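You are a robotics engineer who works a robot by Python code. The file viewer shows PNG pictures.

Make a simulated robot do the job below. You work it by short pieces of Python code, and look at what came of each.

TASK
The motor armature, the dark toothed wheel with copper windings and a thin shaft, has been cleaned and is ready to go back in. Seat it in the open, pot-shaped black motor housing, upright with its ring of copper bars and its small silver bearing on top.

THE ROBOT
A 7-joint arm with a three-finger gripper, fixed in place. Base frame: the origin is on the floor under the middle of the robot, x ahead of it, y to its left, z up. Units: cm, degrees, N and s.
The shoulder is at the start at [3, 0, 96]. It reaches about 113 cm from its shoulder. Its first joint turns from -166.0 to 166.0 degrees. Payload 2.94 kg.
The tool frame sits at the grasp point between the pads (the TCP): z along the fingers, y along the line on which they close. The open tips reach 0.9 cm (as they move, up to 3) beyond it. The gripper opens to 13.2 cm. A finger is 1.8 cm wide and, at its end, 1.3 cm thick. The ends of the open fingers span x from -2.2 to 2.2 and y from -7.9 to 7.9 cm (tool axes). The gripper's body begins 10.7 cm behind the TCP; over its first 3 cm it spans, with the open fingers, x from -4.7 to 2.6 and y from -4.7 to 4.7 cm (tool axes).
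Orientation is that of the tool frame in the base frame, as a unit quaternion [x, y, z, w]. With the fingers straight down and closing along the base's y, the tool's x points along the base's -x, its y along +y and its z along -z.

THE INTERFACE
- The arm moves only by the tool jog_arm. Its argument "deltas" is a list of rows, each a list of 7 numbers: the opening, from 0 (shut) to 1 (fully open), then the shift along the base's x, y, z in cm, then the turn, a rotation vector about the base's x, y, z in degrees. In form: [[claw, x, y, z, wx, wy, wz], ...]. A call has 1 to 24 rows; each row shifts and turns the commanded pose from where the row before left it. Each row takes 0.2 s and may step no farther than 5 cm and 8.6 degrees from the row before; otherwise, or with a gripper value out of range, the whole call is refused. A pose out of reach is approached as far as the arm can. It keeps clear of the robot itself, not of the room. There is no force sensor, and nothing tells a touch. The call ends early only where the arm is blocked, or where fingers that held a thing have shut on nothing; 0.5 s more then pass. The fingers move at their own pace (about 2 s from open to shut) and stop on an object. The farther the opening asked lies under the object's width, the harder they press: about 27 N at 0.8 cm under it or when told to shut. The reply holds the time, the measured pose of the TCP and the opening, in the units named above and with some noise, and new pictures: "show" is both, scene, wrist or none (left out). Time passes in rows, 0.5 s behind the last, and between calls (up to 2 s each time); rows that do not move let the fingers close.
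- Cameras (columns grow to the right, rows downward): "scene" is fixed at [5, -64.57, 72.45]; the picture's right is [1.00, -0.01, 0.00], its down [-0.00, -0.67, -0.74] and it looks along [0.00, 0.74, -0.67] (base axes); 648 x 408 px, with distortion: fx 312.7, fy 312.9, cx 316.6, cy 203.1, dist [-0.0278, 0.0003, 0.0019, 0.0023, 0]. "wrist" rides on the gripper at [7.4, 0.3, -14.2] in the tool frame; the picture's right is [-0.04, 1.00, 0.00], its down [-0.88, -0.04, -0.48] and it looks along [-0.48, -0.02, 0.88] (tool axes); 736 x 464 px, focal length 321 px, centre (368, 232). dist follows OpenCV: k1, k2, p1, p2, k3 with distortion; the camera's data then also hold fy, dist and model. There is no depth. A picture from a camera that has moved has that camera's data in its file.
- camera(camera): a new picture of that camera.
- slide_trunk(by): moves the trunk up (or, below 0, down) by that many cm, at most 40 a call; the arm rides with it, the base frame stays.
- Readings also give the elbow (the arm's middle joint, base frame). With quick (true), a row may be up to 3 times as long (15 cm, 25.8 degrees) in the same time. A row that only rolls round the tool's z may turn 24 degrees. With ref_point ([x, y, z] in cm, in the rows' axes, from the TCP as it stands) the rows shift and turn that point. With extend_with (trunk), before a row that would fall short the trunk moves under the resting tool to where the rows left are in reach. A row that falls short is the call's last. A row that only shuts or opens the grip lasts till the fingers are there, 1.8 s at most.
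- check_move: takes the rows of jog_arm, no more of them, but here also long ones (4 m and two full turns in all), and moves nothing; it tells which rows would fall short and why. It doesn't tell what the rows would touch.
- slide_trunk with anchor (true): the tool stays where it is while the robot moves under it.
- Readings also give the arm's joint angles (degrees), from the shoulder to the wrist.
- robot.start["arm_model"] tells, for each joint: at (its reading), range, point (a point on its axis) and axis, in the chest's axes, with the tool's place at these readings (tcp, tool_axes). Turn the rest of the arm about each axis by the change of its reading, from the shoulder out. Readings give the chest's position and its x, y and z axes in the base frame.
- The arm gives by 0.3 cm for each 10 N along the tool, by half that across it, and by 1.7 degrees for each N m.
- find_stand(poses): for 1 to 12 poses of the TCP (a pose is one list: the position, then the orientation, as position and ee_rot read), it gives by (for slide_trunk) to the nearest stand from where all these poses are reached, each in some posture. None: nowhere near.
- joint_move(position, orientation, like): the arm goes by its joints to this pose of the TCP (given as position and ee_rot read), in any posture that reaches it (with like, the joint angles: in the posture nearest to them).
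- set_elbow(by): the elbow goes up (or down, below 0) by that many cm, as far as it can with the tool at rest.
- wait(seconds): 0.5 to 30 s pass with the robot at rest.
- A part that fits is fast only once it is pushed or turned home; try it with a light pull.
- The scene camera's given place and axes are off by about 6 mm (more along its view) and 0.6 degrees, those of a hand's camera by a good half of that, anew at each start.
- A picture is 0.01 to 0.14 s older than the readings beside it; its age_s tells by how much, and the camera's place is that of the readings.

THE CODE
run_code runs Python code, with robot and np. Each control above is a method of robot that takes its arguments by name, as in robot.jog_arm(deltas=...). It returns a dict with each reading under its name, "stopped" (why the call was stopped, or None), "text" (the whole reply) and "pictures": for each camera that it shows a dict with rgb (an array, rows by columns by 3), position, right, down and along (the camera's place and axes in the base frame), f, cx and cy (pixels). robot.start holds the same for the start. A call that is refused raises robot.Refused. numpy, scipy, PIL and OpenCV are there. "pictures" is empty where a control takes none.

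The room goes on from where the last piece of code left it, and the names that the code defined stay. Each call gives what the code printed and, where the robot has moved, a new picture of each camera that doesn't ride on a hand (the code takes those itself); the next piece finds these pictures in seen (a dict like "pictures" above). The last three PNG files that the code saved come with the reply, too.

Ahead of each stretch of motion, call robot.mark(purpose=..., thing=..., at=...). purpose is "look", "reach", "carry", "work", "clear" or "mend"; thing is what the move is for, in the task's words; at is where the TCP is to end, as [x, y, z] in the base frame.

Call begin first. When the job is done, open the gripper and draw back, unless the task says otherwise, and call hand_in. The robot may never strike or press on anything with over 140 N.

Request:
begin()

```text
The code runs in /workdir/runs/start0.
clock: 0.0
position: [47.25, -35.06, 29.15]
ee_rot: [-0.001, 1.0, -0.001, 0.0]
grip_width: 13.21
joint angles: [38.5, 79.3, 11.8, 77.6, 0.6, 11.4, -39.1]
elbow: [37.55, -27.33, 95.69]
trunk travel left (down, up): [-2.3, 51.7]
chest position: [0.16, 0.36, 96.0]
chest axes: [[1.0, 0.0004, -0.0011], [-0.0004, 1.0, -0.0037], [0.0011, 0.0037, 1.0]]
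at 0 s; pictures: scene
```

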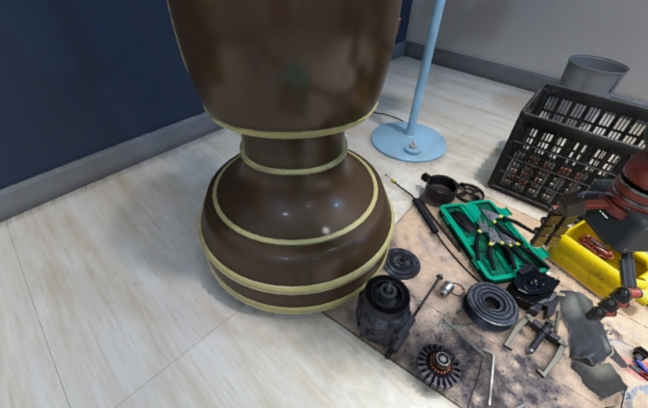

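```python
from PIL import Image
import cv2
print(robot.start.keys())
print(robot.start['text'])
print(robot.start['arm_model'])
s=robot.camera(camera='scene')['pictures']['scene']
w=robot.camera(camera='wrist')['pictures']['wrist']
for p in (s,w): print({k:v for k,v in p.items() if k!='rgb'})
Image.fromarray(s['rgb'][150:408,330:648]).resize((318*4,258*4),Image.BICUBIC).save('s.png')
Image.fromarray(w['rgb']).resize((736*2,464*2),Image.BICUBIC).save('w.png')
```

```text
dict_keys(['stopped', 'text', 'clock', 'position', 'ee_rot', 'grip_width', 'joint angles', 'elbow', 'trunk travel left (down, up)', 'chest position', 'chest axes', 'pictures', 'arm_model'])
clock: 0.0
position: [47.25, -35.06, 29.15]
ee_rot: [-0.001, 1.0, -0.001, 0.0]
grip_width: 13.21
joint angles: [38.5, 79.3, 11.8, 77.6, 0.6, 11.4, -39.1]
elbow: [37.55, -27.33, 95.69]
trunk travel left (down, up): [-2.3, 51.7]
chest position: [0.16, 0.36, 96.0]
chest axes: [[1.0, 0.0004, -0.0011], [-0.0004, 1.0, -0.0037], [0.0011, 0.0037, 1.0]]
{'at': [38.53, 79.26, 11.84, 77.6, 0.57, 11.4, -39.08], 'range': [[-164.0, 164.0], [-84.0, 118.0], [-26.0, 95.0], [2.0, 147.0], [-164.0, 164.0], [-115.0, 115.0], [-172.0, 172.0]], 'point': [[2.91, -0.29, -17.76], [2.89, -0.36, 0.04], [20.07, -14.05, 4.17], [37.5, -27.91, -0.44], [42.73, -32.02, -12.59], [47.07, -35.35, -40.12], [47.08, -35.3, -47.12]], 'axis': [[0.0011, 0.0037, -1.0], [0.6229, 0.7823, 0.0036], [0.6229, 0.7823, 0.0036], [0.6229, 0.7823, 0.0036], [0.1545, -0.1185, -0.9809], [0.6304, 0.7762, 0.0055], [0.0011, 0.0062, -1.0]], 'slides': [False, False, False, False, False, False, False], 'tcp': [47.1, -35.18, -66.92], 'tool_axes': [[-1.0, 0.0, -0.0011], [0.0, 1.0, 0.0062], [0.0011, 0.0062, -1.0]]}
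{'position': array([  5.  , -64.57,  72.45]), 'right': array([ 1.   , -0.006,  0.   ]), 'down': array([-0.004 , -0.6721, -0.7404]), 'along': array([ 0.0044,  0.7404, -0.6722]), 'f': 312.7, 'cx': 316.6, 'cy': 203.1, 'fy': 312.9, 'dist': array([-0.0278,  0.0003,  0.0019,  0.0023,  0.    ]), 'model': 'radial', 'age_s': 0.089}
{'position': array([ 39.76, -34.57,  43.34]), 'right': array([ 0.0426,  0.9991, -0.0016]), 'down': array([ 0.8795, -0.0367,  0.4746]), 'along': array([ 0.4741, -0.0216, -0.8802]), 'f': 320.9, 'cx': 368.0, 'cy': 232.0, 'age_s': 0.036}
at 0 s; pictures: s.png, w.png
```

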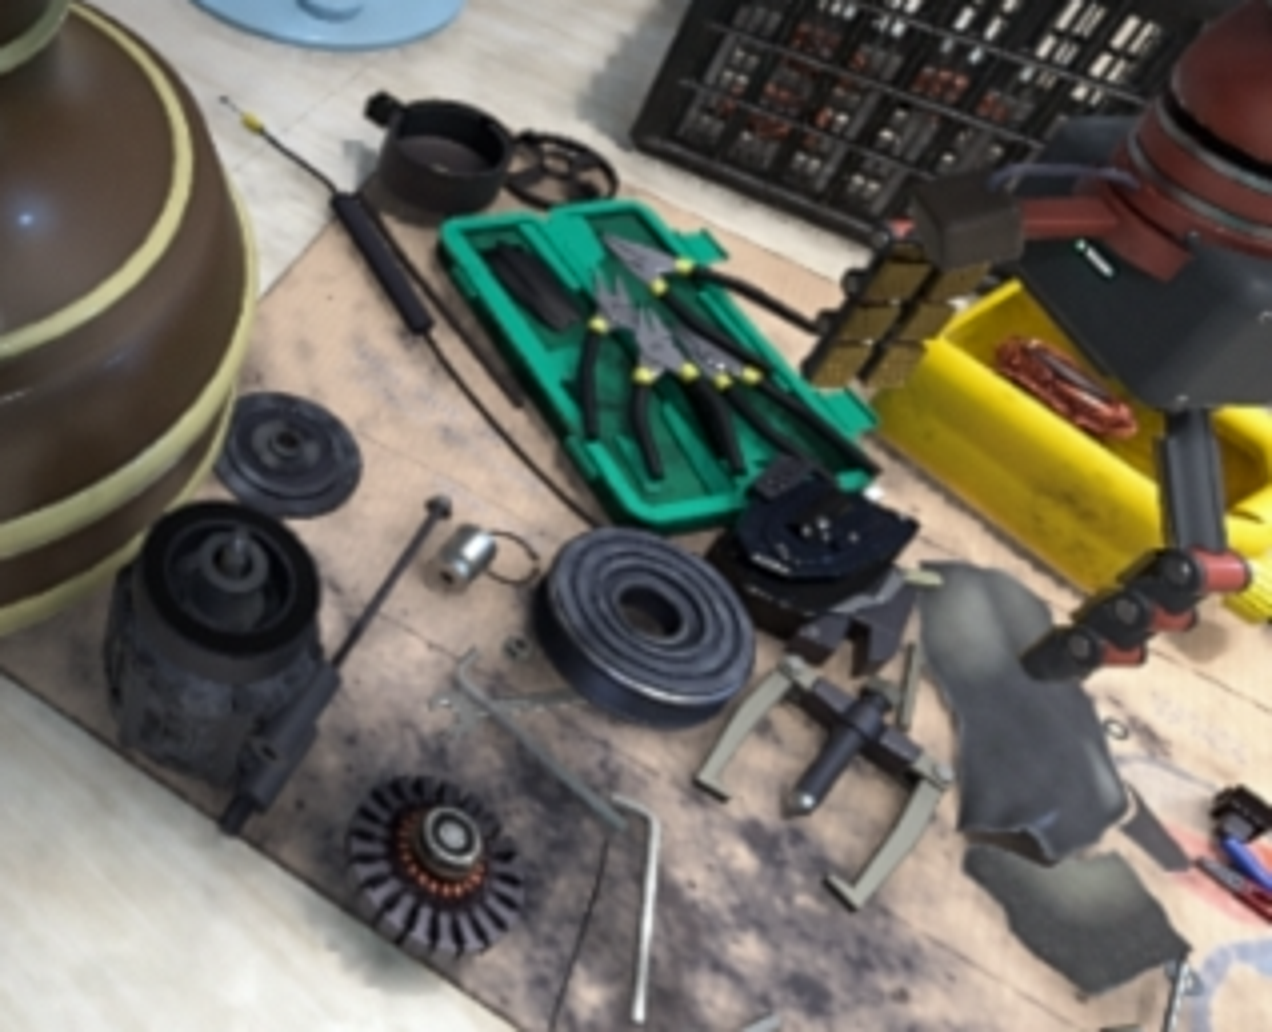

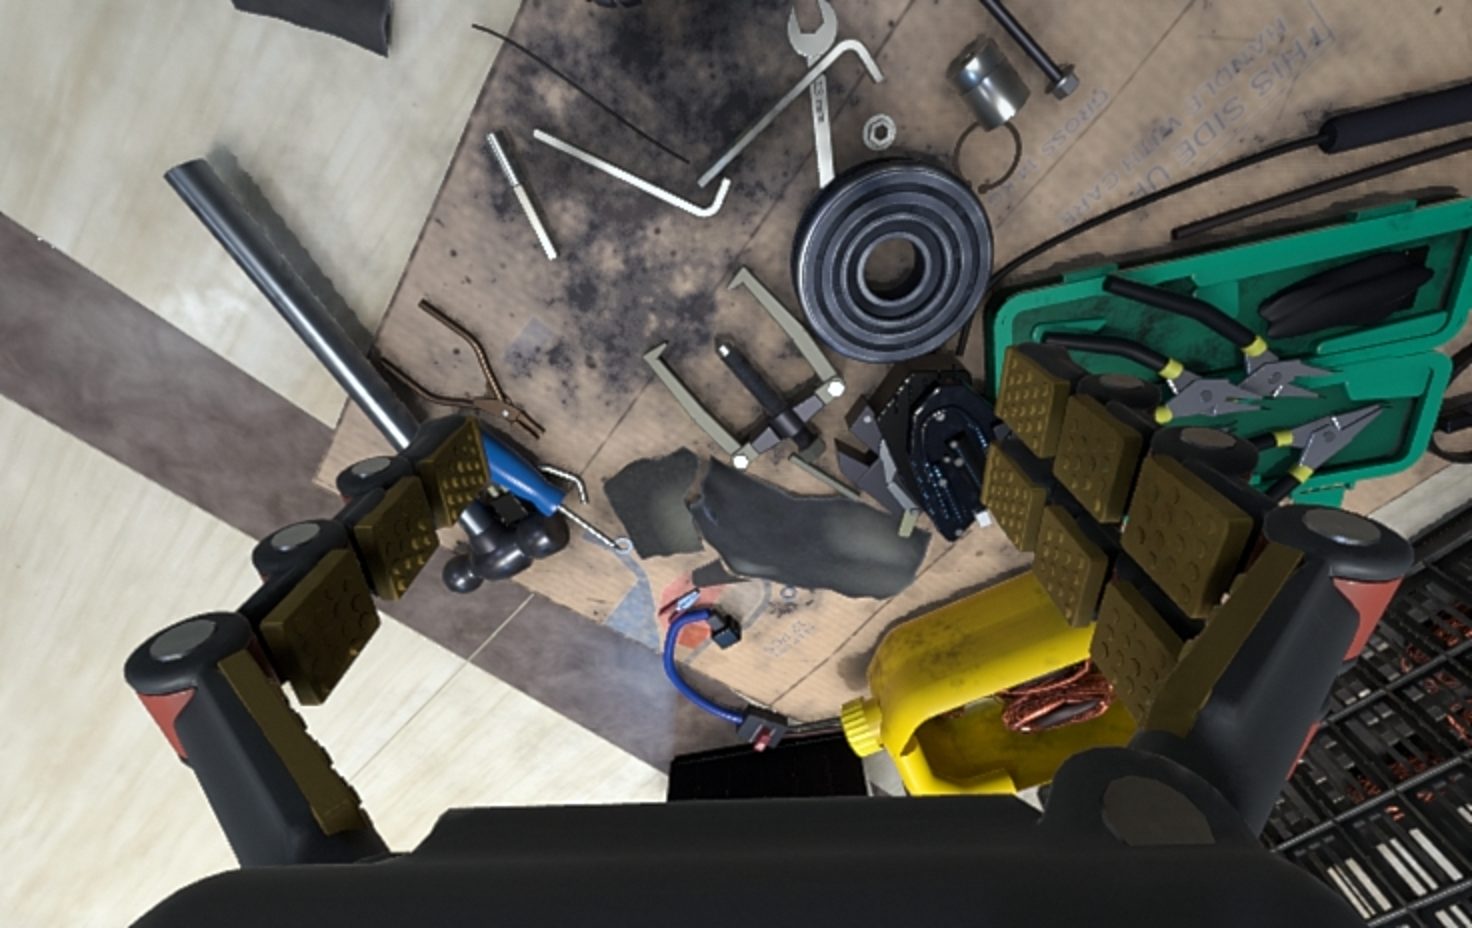

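```python
from scipy.spatial.transform import Rotation as R
def ray(p,u,v):
    if 'dist' in p:
        K=np.array([[p['f'],0,p['cx']],[0,p['fy'],p['cy']],[0,0,1]])
        x,y=cv2.undistortPoints(np.array([[[u,v]]],float),K,np.array(p['dist']))[0,0]
    else: x,y=(u-p['cx'])/p['f'],(v-p['cy'])/p['f']
    d=p['right']*x+p['down']*y+p['along']
    return np.array(p['position']),d/np.linalg.norm(d)
def hit(p,u,v,z=0):
    o,d=ray(p,u,v); return o+d*(z-o[2])/d[2]
def proj(p,X):
    X=np.atleast_2d(X)-p['position']
    c=np.stack([X@p['right'],X@p['down'],X@p['along']],1)
    K=np.array([[p['f'],0,p['cx']],[0,p.get('fy',p['f']),p['cy']],[0,0,1]])
    return cv2.projectPoints(c,np.zeros(3),np.zeros(3),K,np.array(p.get('dist',np.zeros(5)),float))[0][:,0]
def crop(p,u0,v0,u1,v1,k,name,gamma=1):
    a=p['rgb'][v0:v1,u0:u1].astype(float)
    a=(255*(a/255)**gamma).clip(0,255).astype(np.uint8)
    Image.fromarray(a).resize(((u1-u0)*k,(v1-v0)*k),Image.BICUBIC).save(name)
def avg(cam,n=6):
    ps=[robot.camera(camera=cam)['pictures'][cam] for i in range(n)]
    p=dict(ps[0]); p['rgb']=np.mean([q['rgb'] for q in ps],0).round().astype(np.uint8)
    for k in('position','right','down','along'): p[k]=np.mean([q[k] for q in ps],0)
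    return p
s0=avg('scene',8); w0=avg('wrist',4)
crop(s0,400,330,480,400,12,'a.png',0.8)
crop(s0,405,160,495,220,12,'h.png',0.55)
for z in(0,2,4,6,8): print(z,hit(s0,438.5,366,z),hit(s0,442.5,358.5,z),hit(s0,441,183,z),hit(s0,386,291,z+8))
```

```text
0 [ 3.19458280e+01 -3.82019216e+01 -1.42108547e-14] [ 33.30652365 -36.61516203   0.        ] [51.80308424 26.12985016  0.        ] [ 21.49067427 -24.2925827    8.        ]
2 [ 31.20198182 -38.92981885   2.        ] [ 32.52511513 -37.38686218   2.        ] [50.51107363 23.62605857  2.        ] [ 20.97893884 -25.54246376  10.        ]
4 [ 30.45813563 -39.65771611   4.        ] [ 31.74370661 -38.15856233   4.        ] [49.21906303 21.12226699  4.        ] [ 20.46720341 -26.79234483  12.        ]
6 [ 29.71428945 -40.38561337   6.        ] [ 30.96229809 -38.93026248   6.        ] [47.92705242 18.6184754   6.        ] [ 19.95546798 -28.04222589  14.        ]
8 [ 28.97044327 -41.11351064   8.        ] [ 30.18088957 -39.70196263   8.        ] [46.63504181 16.11468382  8.        ] [ 19.44373255 -29.29210696  16.        ]
at 0 s; pictures: a.png, h.png
```

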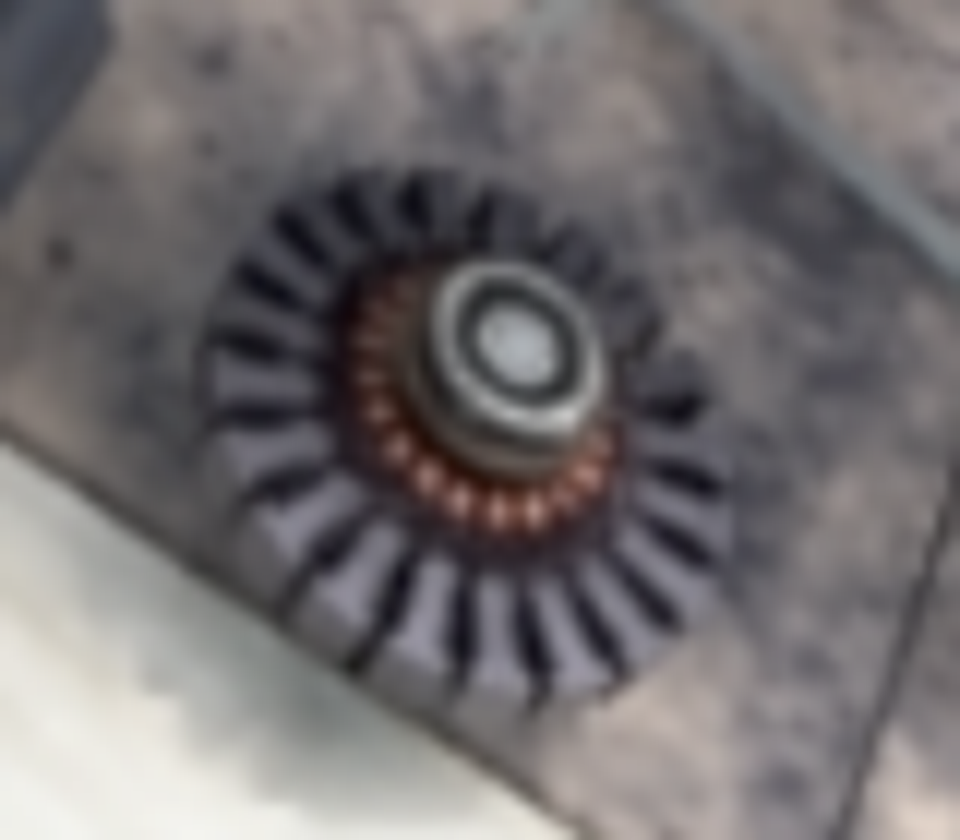

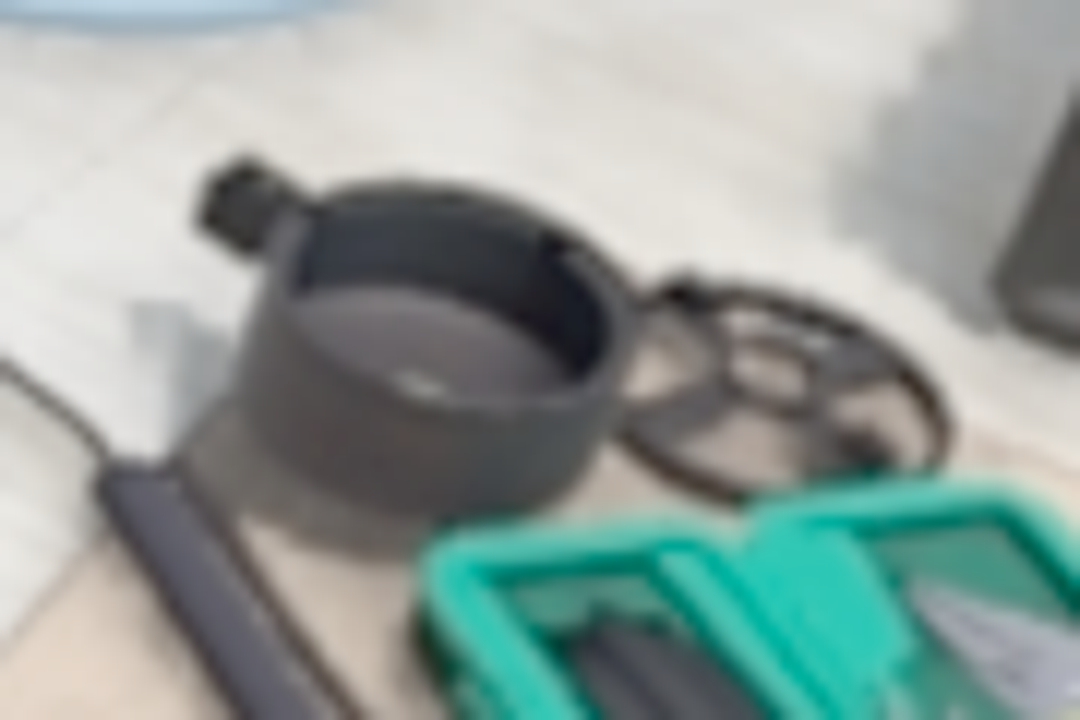

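```python
from scipy.optimize import least_squares
def cp(pts,u0,v0,k): return (np.array(pts,float)+.5)/k-.5+[u0,v0]
def nrm(a,b): n=np.array([a,b,1.]); return n/np.linalg.norm(n)
def cres(p,px,c,n,r):
    out=[]
    for u,v in px:
        o,d=ray(p,u,v); t=((c-o)@n)/(d@n); out.append(np.linalg.norm(o+t*d-c)-r)
    return np.array(out)
wp=cp([(215,370),(228,460),(275,535),(340,605),(420,660),(500,685),(585,688),(655,650),(710,590),(735,520),(725,440),(695,370),(460,178),(385,170),(315,190),(255,235),(220,300)],400,330,12)
for init in([0,0],[-.5,-.5],[.3,-.3],[-.3,.3],[-1,-1]):
    r=least_squares(lambda x:cres(s0,wp,np.array([x[0],x[1],3.]),nrm(x[2],x[3]),x[4]),[31,-39,*init,4.4])
    print(r.x.round(2),r.cost,nrm(*r.x[2:4]))
hp=cp([(272,270),(290,215),(350,185),(420,177),(500,192),(580,235),(635,300),(625,365),(570,400),(500,410),(420,395),(340,360),(290,315)],405,160,12)
for z in (4,5,6,7):
    r=least_squares(lambda x:cres(s0,hp,np.array([x[0],x[1],z]),nrm(0,0),x[2]),[48,19,5]);print(z,r.x,r.cost)
hb=cp([(235,410),(270,465),(330,500),(400,520),(560,500),(595,455)],405,160,12)
r=least_squares(lambda x:cres(s0,hb,np.array([x[0],x[1],0.3]),nrm(0,0),5.1),[48,19]);print(r.x,r.cost)
print(proj(w0,[[35.2,-39.3,3],[35.2,-39.3,1]]))
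crop(w0,250,0,370,60,8,'w.png',0.7)
```

```text
[ 3.095e+01 -3.896e+01  1.000e-02  3.000e-02  4.420e+00] 0.01419320834323179 [0.00556055 0.0305339  0.99951826]
[ 30.79 -39.13  -1.06  -1.09   4.42] 0.014917382323106708 [-0.58194496 -0.59971978  0.54925063]
[ 3.095e+01 -3.896e+01  1.000e-02  3.000e-02  4.420e+00] 0.014193208343231742 [0.00556054 0.0305339  0.99951826]
[ 3.095e+01 -3.896e+01  1.000e-02  3.000e-02  4.420e+00] 0.014193208343231015 [0.00556053 0.03053389 0.99951827]
[ 30.79 -39.13  -1.06  -1.09   4.42] 0.01491738232311157 [-0.58194498 -0.59971979  0.5492506 ]
4 [49.59096006 20.77247157  5.30657363] 0.062384008656263715
5 [48.93952167 19.52568594  5.22904881] 0.06057456181013095
6 [48.28808324 18.2789004   5.151524  ] 0.05879174405667751
7 [47.63664479 17.03211482  5.07399918] 0.05703555539588642
[48.84504519 19.50263146] 0.04337475932943246
[[321.41614033  11.50492551]
 [323.77450344  13.87828928]]
at 0 s; pictures: w.png
```

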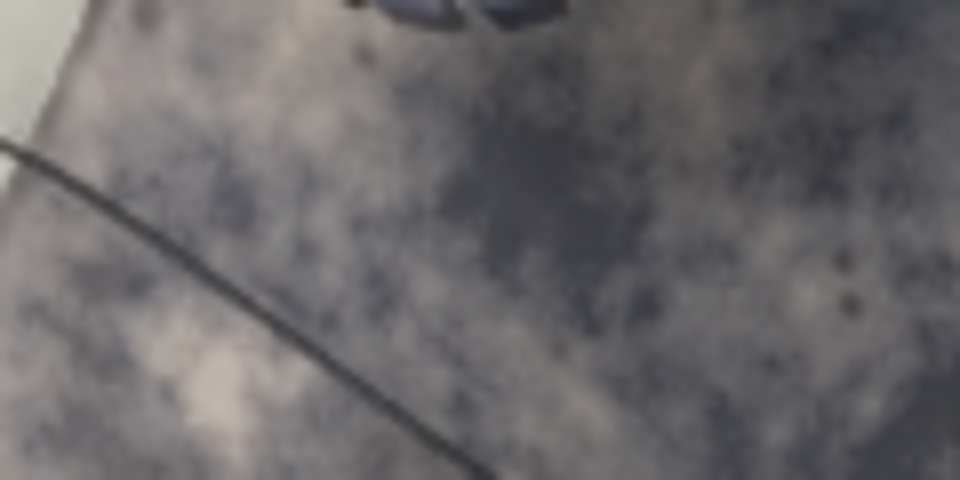

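```python
print(hit(w0,308,3,4))
st=robot.start
cur={'p':np.array(st['position'],float),'R':R.from_quat(st['ee_rot']),'g':1.0}
DOWN=R.from_quat([0,1,0,0])
def rows_to(p,Rt=None,g=None,n=None,step=3.0):
    p=np.array(p,float); Rt=cur['R'] if Rt is None else Rt; g=cur['g'] if g is None else g
    d=p-cur['p']; rv=(Rt*cur['R'].inv()).as_rotvec(degrees=True)
    if n is None: n=int(max(2,np.ceil(1.5*np.linalg.norm(d)/step),np.ceil(1.5*np.linalg.norm(rv)/7)))
    t=np.linspace(0,1,n+1); s=3*t**2-2*t**3
    return [[float(cur['g']+(g-cur['g'])*t[i+1]),*(d*(s[i+1]-s[i])).tolist(),*(rv*(s[i+1]-s[i])).tolist()] for i in range(n)],p,Rt,g
def go(p,Rt=None,g=None,n=None,step=3.0):
    rows,p,Rt,g=rows_to(p,Rt,g,n,step)
    r=robot.jog_arm(deltas=rows); cur.update(p=p,R=Rt,g=g); print(r['text']); return r
robot.mark(purpose='reach',thing='motor armature',at=[32,-39.7,19])
r1=go([32,-39.7,19],DOWN,0.55)
w1=avg('wrist',4); s1=avg('scene',4)
crop(w1,0,0,736,464,2,'w.png',0.8)
crop(w1,290,50,440,190,7,'a.png',0.7)
```

```text
[ 34.54649069 -40.45254979   4.        ]
clock: 2.4
position: [31.84, -39.64, 18.98]
ee_rot: [0.0, 1.0, 0.001, 0.001]
grip_width: 7.23
joint angles: [54.1, 88.6, 16.3, 72.2, 3.6, 3.1, -57.7]
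elbow: [28.25, -34.62, 86.54]
joints allow a turn about the tool's z of: [240.0, -130.0]
trunk travel left (down, up): [-2.3, 51.7]
chest position: [0.01, 0.28, 95.93]
chest axes: [[1.0, 0.0, 0.0002], [0.0, 1.0, -0.0029], [-0.0002, 0.0029, 1.0]]
at 2 s; pictures: scene, w.png, a.png
```

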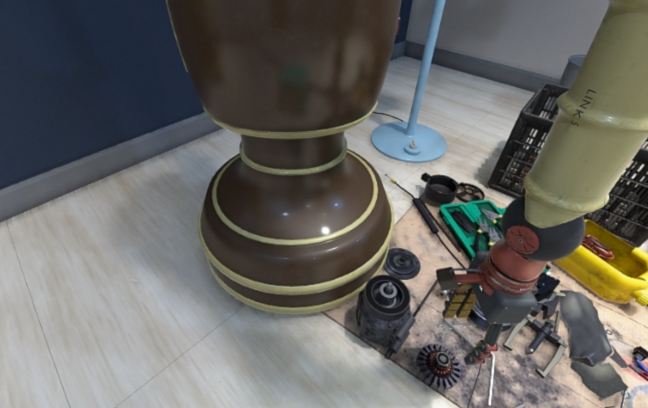

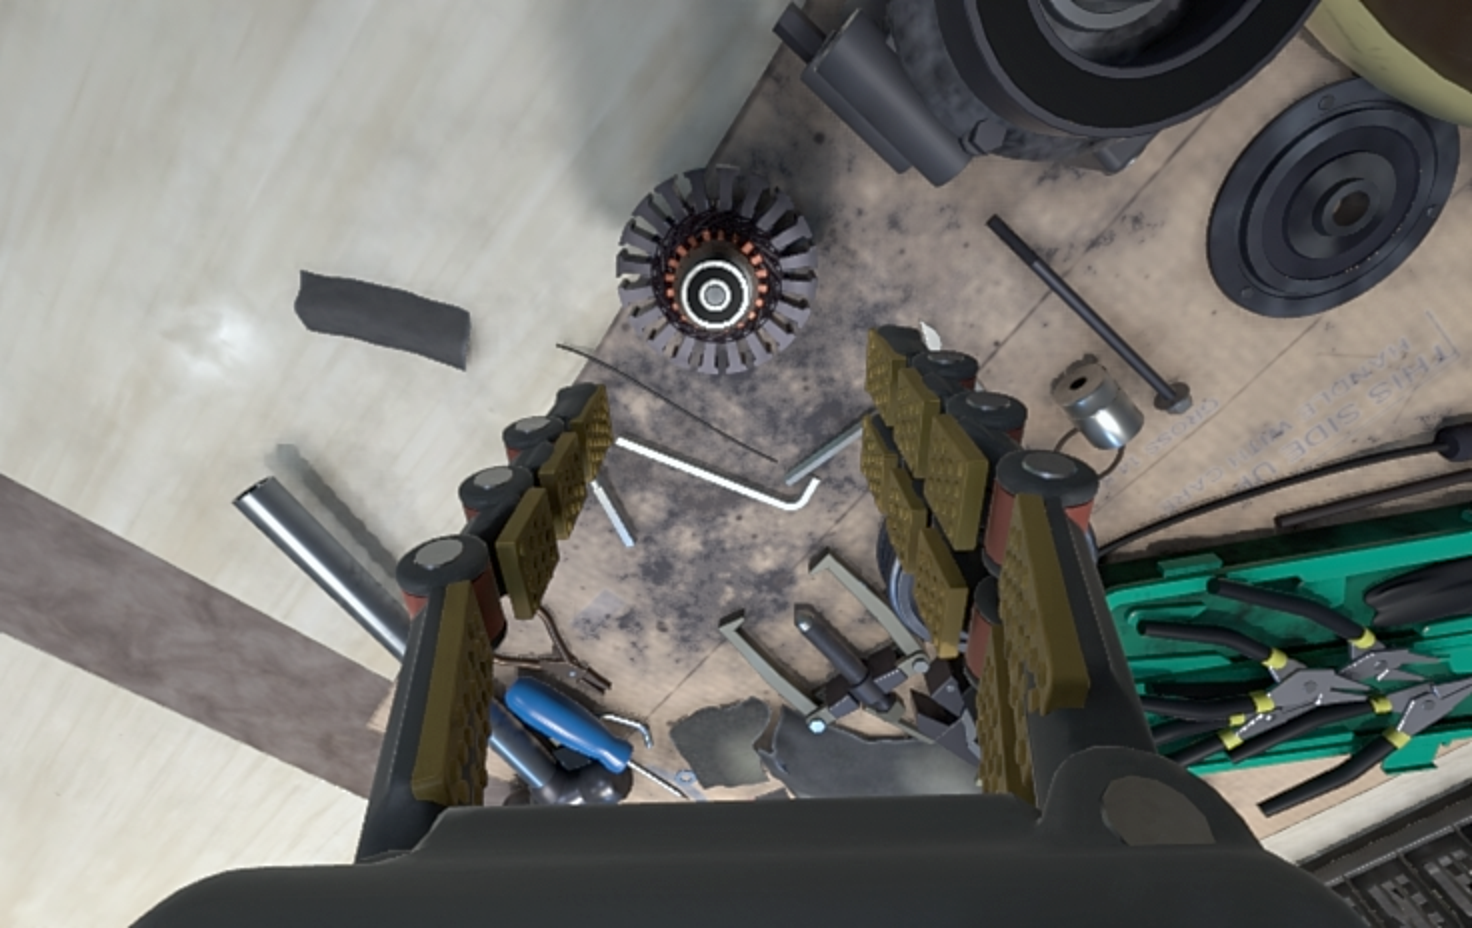

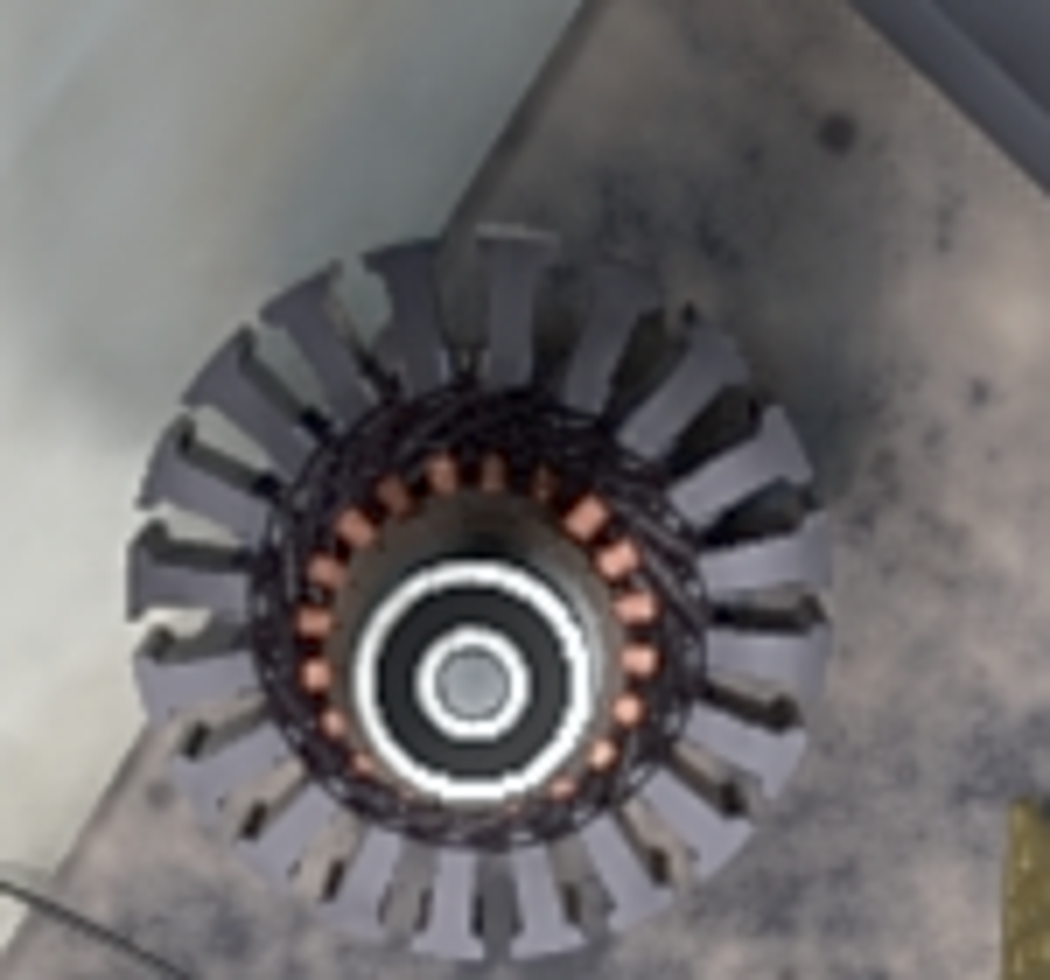

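```python
def tri(obs):
    A=np.zeros((3,3));b=np.zeros(3)
    rs=[ray(p,*uv) for p,uv in obs]
    for o,d in rs:
        M=np.eye(3)-np.outer(d,d);A+=M;b+=M@o
    X=np.linalg.solve(A,b)
    return X.round(2),[round(float(np.linalg.norm(np.cross(X-o,d))),2) for o,d in rs]
np.set_printoptions(suppress=True,precision=3)
print({k:v for k,v in w1.items() if k!='rgb'})
print('shaft top',tri([(w1,cp([(472,682)],290,50,7)[0]),(s0,cp([(518,345)],400,330,12)[0])]))
wp1=cp([(130,590),(137,680),(180,785),(255,870),(345,930),(445,957),(550,952),(640,920),(725,855),(790,770),(826,660),(826,555),(798,440),(730,345),(520,238),(405,245),(297,290),(210,368),(150,475)],290,50,7)
for z in(2,3,4,5):
    r=least_squares(lambda x:cres(w1,wp1,np.array([x[0],x[1],z]),nrm(0,0),x[2]),[31,-39,4.4]);
    r2=least_squares(lambda x:cres(s0,wp,np.array([x[0],x[1],z]),nrm(0,0),x[2]),[31,-39,4.4]);print(z,r.x,r.cost,r2.x,hit(w0,308,3,z))
bp1=cp([(355,680),(472,561),(592,680),(472,801),(388,596),(556,596),(388,765),(556,765)],290,50,7)
for z in(5,6,7,8):
    r=least_squares(lambda x:cres(w1,bp1,np.array([x[0],x[1],z]),nrm(0,0),x[2]),[31,-39,1.4]);print(z,r.x,r.cost)
# floor features
print('hexkey end',tri([(w0,(535/2,133/2)),(w1,(617/2,440/2))]),hit(s0,330+639/4,150+1020/4,0.7))
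sift=cv2.SIFT_create(contrastThreshold=0.02)
def feats(p):
    g=cv2.cvtColor(p['rgb'],cv2.COLOR_RGB2GRAY); return sift.detectAndCompute(g,None)
def match(p,q,ratio=0.7):
    k1,d1=feats(p);k2,d2=feats(q)
    m=cv2.BFMatcher().knnMatch(d1,d2,k=2)
    return [(np.array(k1[a.queryIdx].pt)-.25,np.array(k2[a.trainIdx].pt)-.25) for a,b in m if a.distance<ratio*b.distance]
M=match(w0,w1);T=[tri([(w0,a),(w1,b)]) for a,b in M]
T=np.array([[*x,e[0]] for x,e in T if e[0]<.3 and abs(x[2])<3]);print(len(T));print(T[::max(1,len(T)//25)])
```

```text
{'position': array([ 24.29, -39.28,  33.19]), 'right': array([0.044, 0.999, 0.001]), 'down': array([ 0.878, -0.04 ,  0.476]), 'along': array([ 0.476, -0.02 , -0.879]), 'f': 320.9, 'cx': 368.0, 'cy': 232.0, 'age_s': 0.026}
shaft top (array([ 29.83, -40.26,   9.45]), [0.16, 0.16])
2 [ 31.006 -40.478   4.79 ] 0.00805197930860933 [ 31.333 -38.587   4.46 ] [ 34.281 -40.752   2.   ]
3 [ 30.791 -40.44    4.636] 0.007543938282189493 [ 30.959 -38.956   4.397] [ 34.414 -40.602   3.   ]
4 [ 30.575 -40.401   4.483] 0.007052451215573685 [ 30.585 -39.325   4.334] [ 34.546 -40.453   4.   ]
5 [ 30.36  -40.363   4.329] 0.00657751810876374 [ 30.211 -39.693   4.27 ] [ 34.679 -40.303   5.   ]
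5 [ 31.08  -40.5     1.484] 0.0005595809072925796
6 [ 30.839 -40.457   1.431] 0.0005205844021177808
7 [ 30.598 -40.414   1.378] 0.00048299622143481143
8 [ 30.357 -40.371   1.326] 0.0004468163652433532
hexkey end (array([ 40.04, -46.62,   0.63]), [0.06, 0.06]) [ 39.898 -46.108   0.7  ]
189
[[ 45.11 -65.56  -0.28   0.15]
 [ 35.43 -46.6    0.17   0.04]
 [ 48.32 -48.73   0.11   0.03]
 [ 59.22 -50.3    0.46   0.02]
 [ 35.63 -45.14   0.2    0.06]
 [ 63.35 -49.22   2.01   0.16]
 [ 56.6  -47.85   0.15   0.04]
 [ 58.55 -47.28   0.07   0.02]
 [ 44.77 -44.05   0.11   0.04]
 [ 61.82 -45.92   0.07   0.04]
 [ 49.05 -43.2    0.1    0.03]
 [ 47.65 -42.26   0.11   0.04]
 [ 48.33 -41.77   0.15   0.05]
 [ 57.24 -42.28   0.09   0.03]
 [ 56.55 -41.69   0.16   0.07]
 [ 46.36 -40.11   0.31   0.2 ]
 [ 49.73 -39.77   0.15   0.03]
 [ 47.27 -39.14   0.11   0.04]
 [ 61.71 -39.69   0.36   0.05]
 [ 61.59 -39.07  -0.03   0.11]
 [ 44.41 -36.84   0.46   0.02]
 [ 38.83 -35.77   0.12   0.04]
 [ 36.86 -34.29   0.09   0.04]
 [ 45.42 -33.14   0.05   0.02]
 [ 58.57 -26.37   2.45   0.05]
 [ 40.92 -13.11   0.07   0.04]
 [ 36.5   -4.08   0.06   0.03]]
at 2 s; pictures: none, as the robot has not moved
```

```python
def ortho(p,x0,x1,y0,y1,res=0.1,z=0.15):
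    xs=np.arange(x0,x1,res);ys=np.arange(y1,y0,-res)
    X,Y=np.meshgrid(xs,ys);P=np.stack([X.ravel(),Y.ravel(),np.full(X.size,z)],1)
    uv=proj(p,P).reshape(*X.shape,2).astype(np.float32)
    return cv2.remap(p['rgb'],uv[...,0],uv[...,1],cv2.INTER_CUBIC)
A=ortho(s0,20,75,-55,30);B=ortho(w0,20,75,-55,30);C=ortho(w1,20,75,-55,30)
Image.fromarray(np.hstack([A,B,C])).save('o.png')
crop(w1,190,140,570,340,4,'f.png',0.7)
crop(s1,410,260,540,400,8,'s.png',0.7)
```

```text
at 2 s; pictures: o.png, f.png, s.png
```

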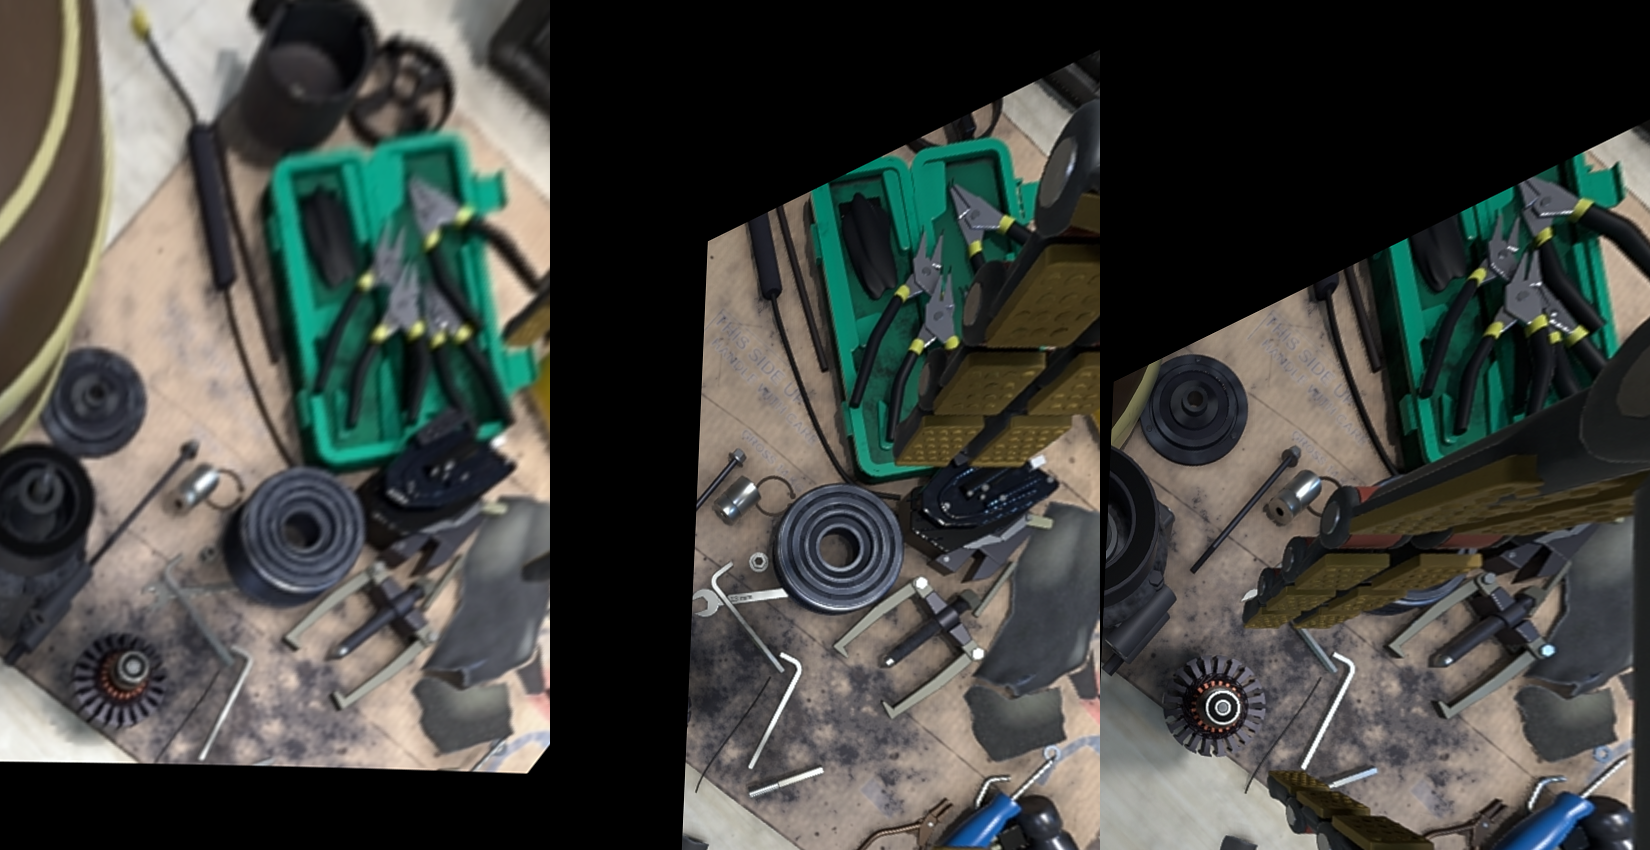

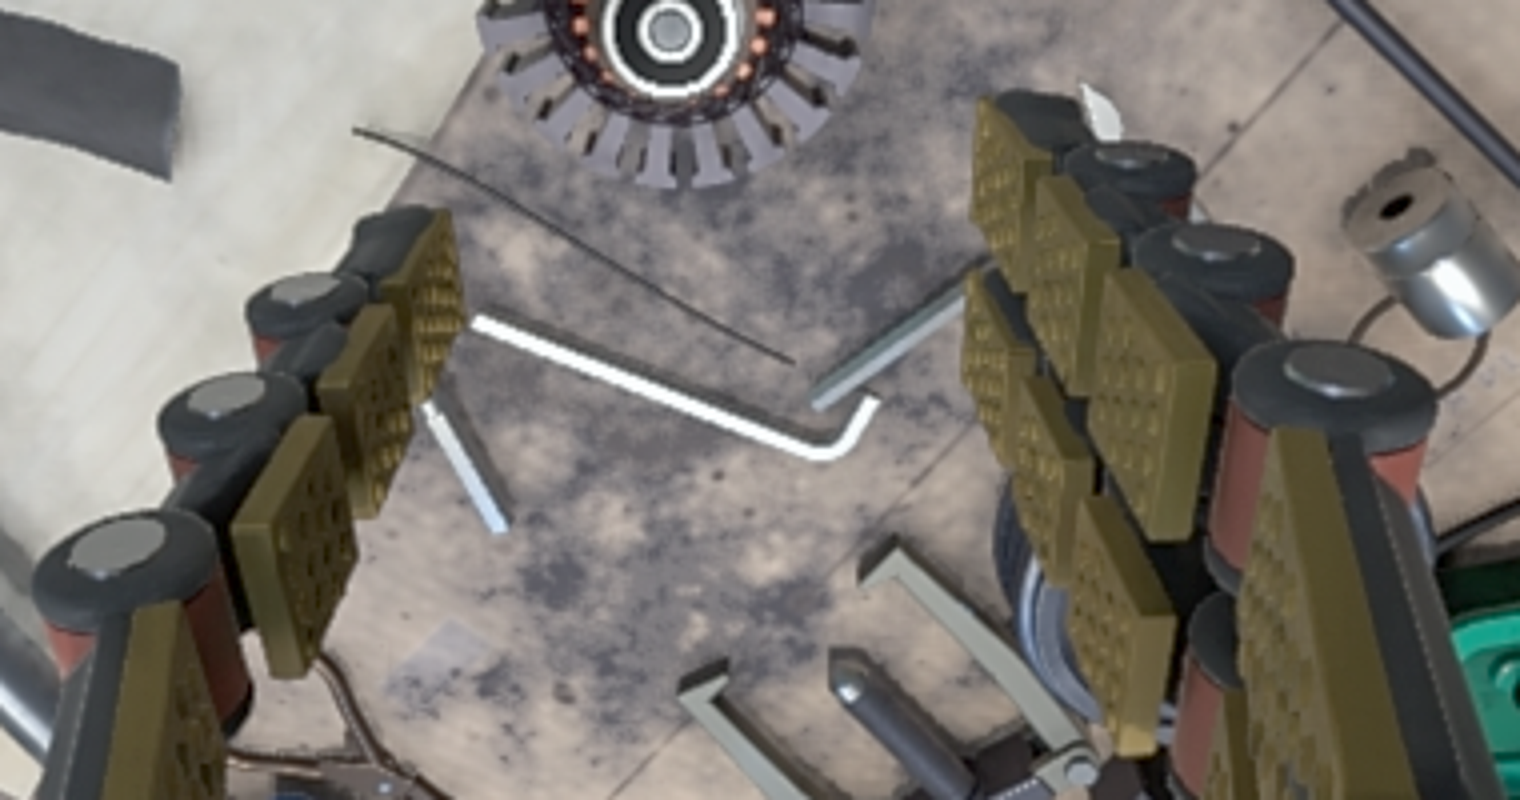

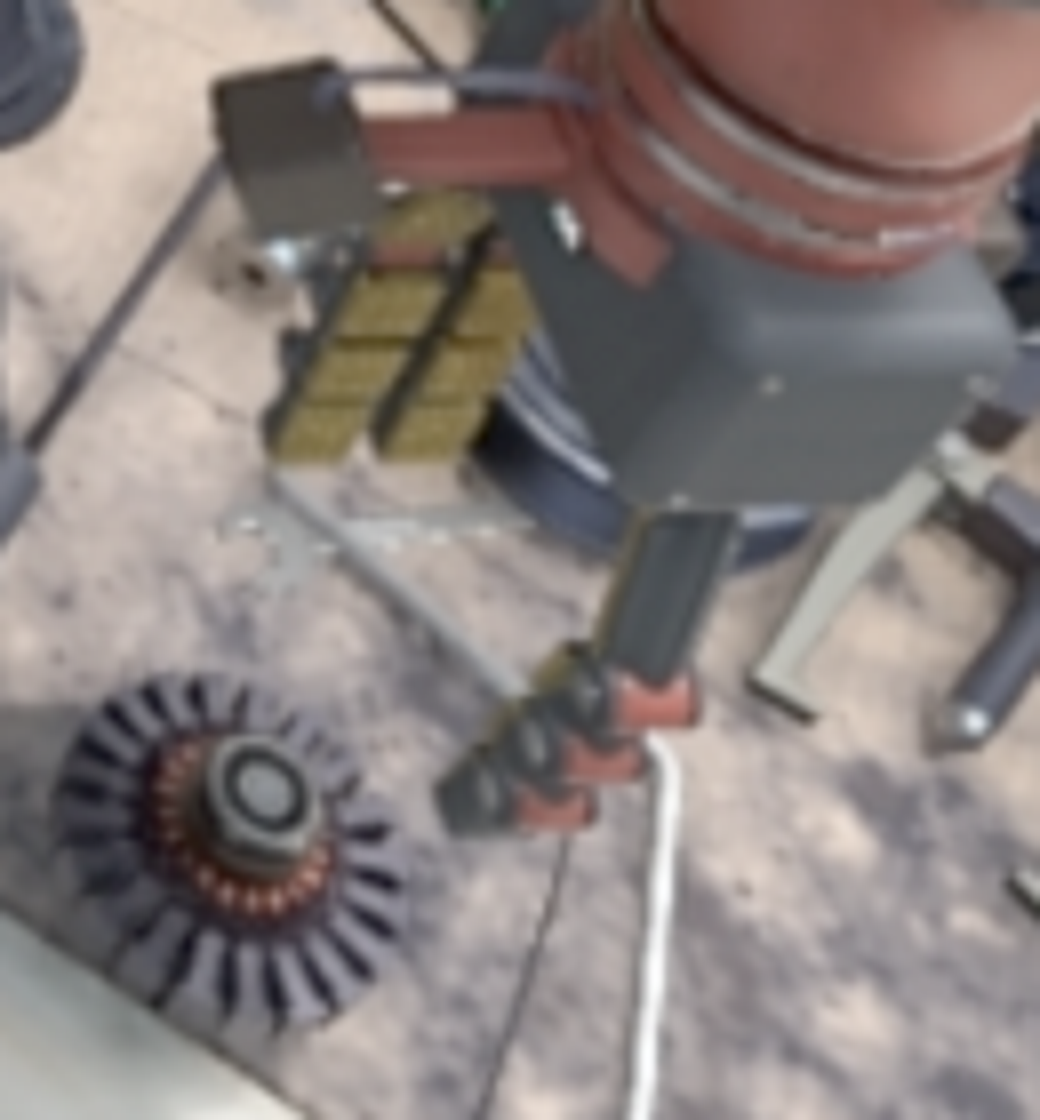

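```python
def gray(a): 
    g=cv2.cvtColor(a,cv2.COLOR_RGB2GRAY).astype(np.float32);g=np.log(g+20); return g-cv2.GaussianBlur(g,(0,0),20)
def offs(s,w,x,y,h=2.5):
    a=gray(ortho(s,x-h-1.5,x+h+1.5,y-h-1.5,y+h+1.5,0.05));b=cv2.GaussianBlur(gray(ortho(w,x-h,x+h,y-h,y+h,0.05)),(0,0),3)
    m=cv2.matchTemplate(a,b,cv2.TM_CCOEFF_NORMED);_,v,_,l=cv2.minMaxLoc(m)
    return l[0]*.05-1.5,1.5-l[1]*.05,v
obs=[]
for w_,x,y in[(w1,38,-42,),(w1,48,-44),(w1,48,-39),(w1,30,-32.5),(w1,28,-27.5),(w1,38,-8),(w0,38,-42),(w0,48,-44),(w0,48,-39),(w0,40,-9),(w0,57,-42),(w0,38,-37)]:
    o=offs(s0,w_,x,y);print(x,y,np.round(o,2))
    if o[2]>.75: obs.append(([x,y,.15],proj(s0,[x+o[0],y+o[1],.15])[0]))
def adj(p,x):
    q=dict(p);Rr=R.from_rotvec(x[3:],degrees=True);q['position']=p['position']+x[:3]
    for k in('right','down','along'):q[k]=Rr.apply(p[k])
    return q
r=least_squares(lambda x:np.r_[np.concatenate([(proj(adj(s0,x),X)[0]-uv)/.5 for X,uv in obs]),x[:3]/.5,x[3:]/.4],np.zeros(6));sx=r.x;print(sx,r.cost)
S0=adj(s0,sx);S1=adj(s1,sx)
print('shaft top',tri([(w1,cp([(472,682)],290,50,7)[0]),(S0,cp([(518,345)],400,330,12)[0])]))
for z in(3,4,5): print(z,least_squares(lambda x:cres(S0,wp,np.array([x[0],x[1],z]),nrm(0,0),x[2]),[31,-39,4.4]).x)
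for a,b in[((978,100),(275,462)),((972,215),(340,462)),((967,275),(385,461)),((962,372),(455,461))]:
    X,e=tri([(w1,cp([a],190,140,4)[0]),(S1,cp([b],410,260,8)[0])]);print(X-r1['position'],e)
def hity(p,u,v,y):
    o,d=ray(p,u,v); return o+d*(y-o[1])/d[1]
for a in[(978,100),(962,372),(450,210),(467,320)]:
    print([ (hit(w1,*cp([a],190,140,4)[0],18.98-dz)-r1['position']).round(2) for dz in(2,2.5,3)])
```

```text
38 -42 [-0.4   0.35  0.66]
48 -44 [-0.25  0.7   0.84]
48 -39 [-0.2   0.6   0.95]
30 -32.5 [-0.1   0.5   0.47]
28 -27.5 [0.05 0.9  0.56]
38 -8 [-0.15  0.85  0.81]
38 -42 [-0.2   0.5   0.74]
48 -44 [-0.25  0.65  0.81]
48 -39 [-0.2   0.5   0.94]
40 -9 [-0.15  0.7   0.93]
57 -42 [-0.2   0.75  0.8 ]
38 -37 [-0.15  0.55  0.58]
[ 0.026 -0.219  0.135 -0.301 -0.083 -0.094] 2.8595787428872494
shaft top (array([ 30.27, -40.37,   8.33]), [0.01, 0.01])
3 [ 31.144 -39.569   4.397]
4 [ 30.768 -39.932   4.334]
5 [ 30.393 -40.294   4.271]
[-2.43  3.61 -2.28] [0.07, 0.07]
[-0.76  3.67 -2.47] [0.04, 0.04]
[ 0.22  3.64 -2.43] [0.12, 0.12]
[ 2.01  3.74 -2.74] [0.16, 0.16]
[array([-2.58,  3.57, -2.  ]), array([-2.42,  3.67, -2.5 ]), array([-2.27,  3.77, -3.  ])]
[array([ 1.42,  3.56, -2.  ]), array([ 1.7 ,  3.66, -2.5 ]), array([ 1.97,  3.75, -3.  ])]
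[array([-1.38, -3.44, -2.  ]), array([-1.19, -3.56, -2.5 ]), array([-1.  , -3.68, -3.  ])]
[array([ 0.27, -3.44, -2.  ]), array([ 0.51, -3.56, -2.5 ]), array([ 0.75, -3.67, -3.  ])]
at 2 s; pictures: none, as the robot has not moved
```

```python
robot.mark(purpose='reach',thing='motor armature',at=[30.6,-40.4,12.6])
r2=go([30.72,-40.45,12.6],DOWN,0.36,n=5)
w2=avg('wrist',6); s2=adj(avg('scene',4),sx)
print({k:v for k,v in w2.items() if k!='rgb'})
crop(w2,250,70,490,310,5,'a.png',0.7)
crop(s2,400,280,520,400,8,'s.png',0.7)
```

```text
clock: 3.9
position: [30.38, -40.35, 12.53]
ee_rot: [0.0, 1.0, 0.002, -0.001]
grip_width: 4.72
joint angles: [55.8, 98.9, 14.0, 61.9, 0.8, 5.6, -56.5]
elbow: [26.09, -34.0, 79.95]
joints allow a turn about the tool's z of: [230.0, -120.0]
trunk travel left (down, up): [-2.3, 51.7]
chest position: [0.0, 0.28, 95.93]
chest axes: [[1.0, 0.0, 0.0003], [0.0, 1.0, -0.0028], [-0.0003, 0.0028, 1.0]]
{'position': array([ 23.23, -39.97,  26.73]), 'right': array([0.043, 0.999, 0.004]), 'down': array([ 0.88 , -0.04 ,  0.474]), 'along': array([ 0.474, -0.017, -0.88 ]), 'f': 320.9, 'cx': 368.0, 'cy': 232.0, 'age_s': 0.047}
at 4 s; pictures: scene, a.png, s.png
```

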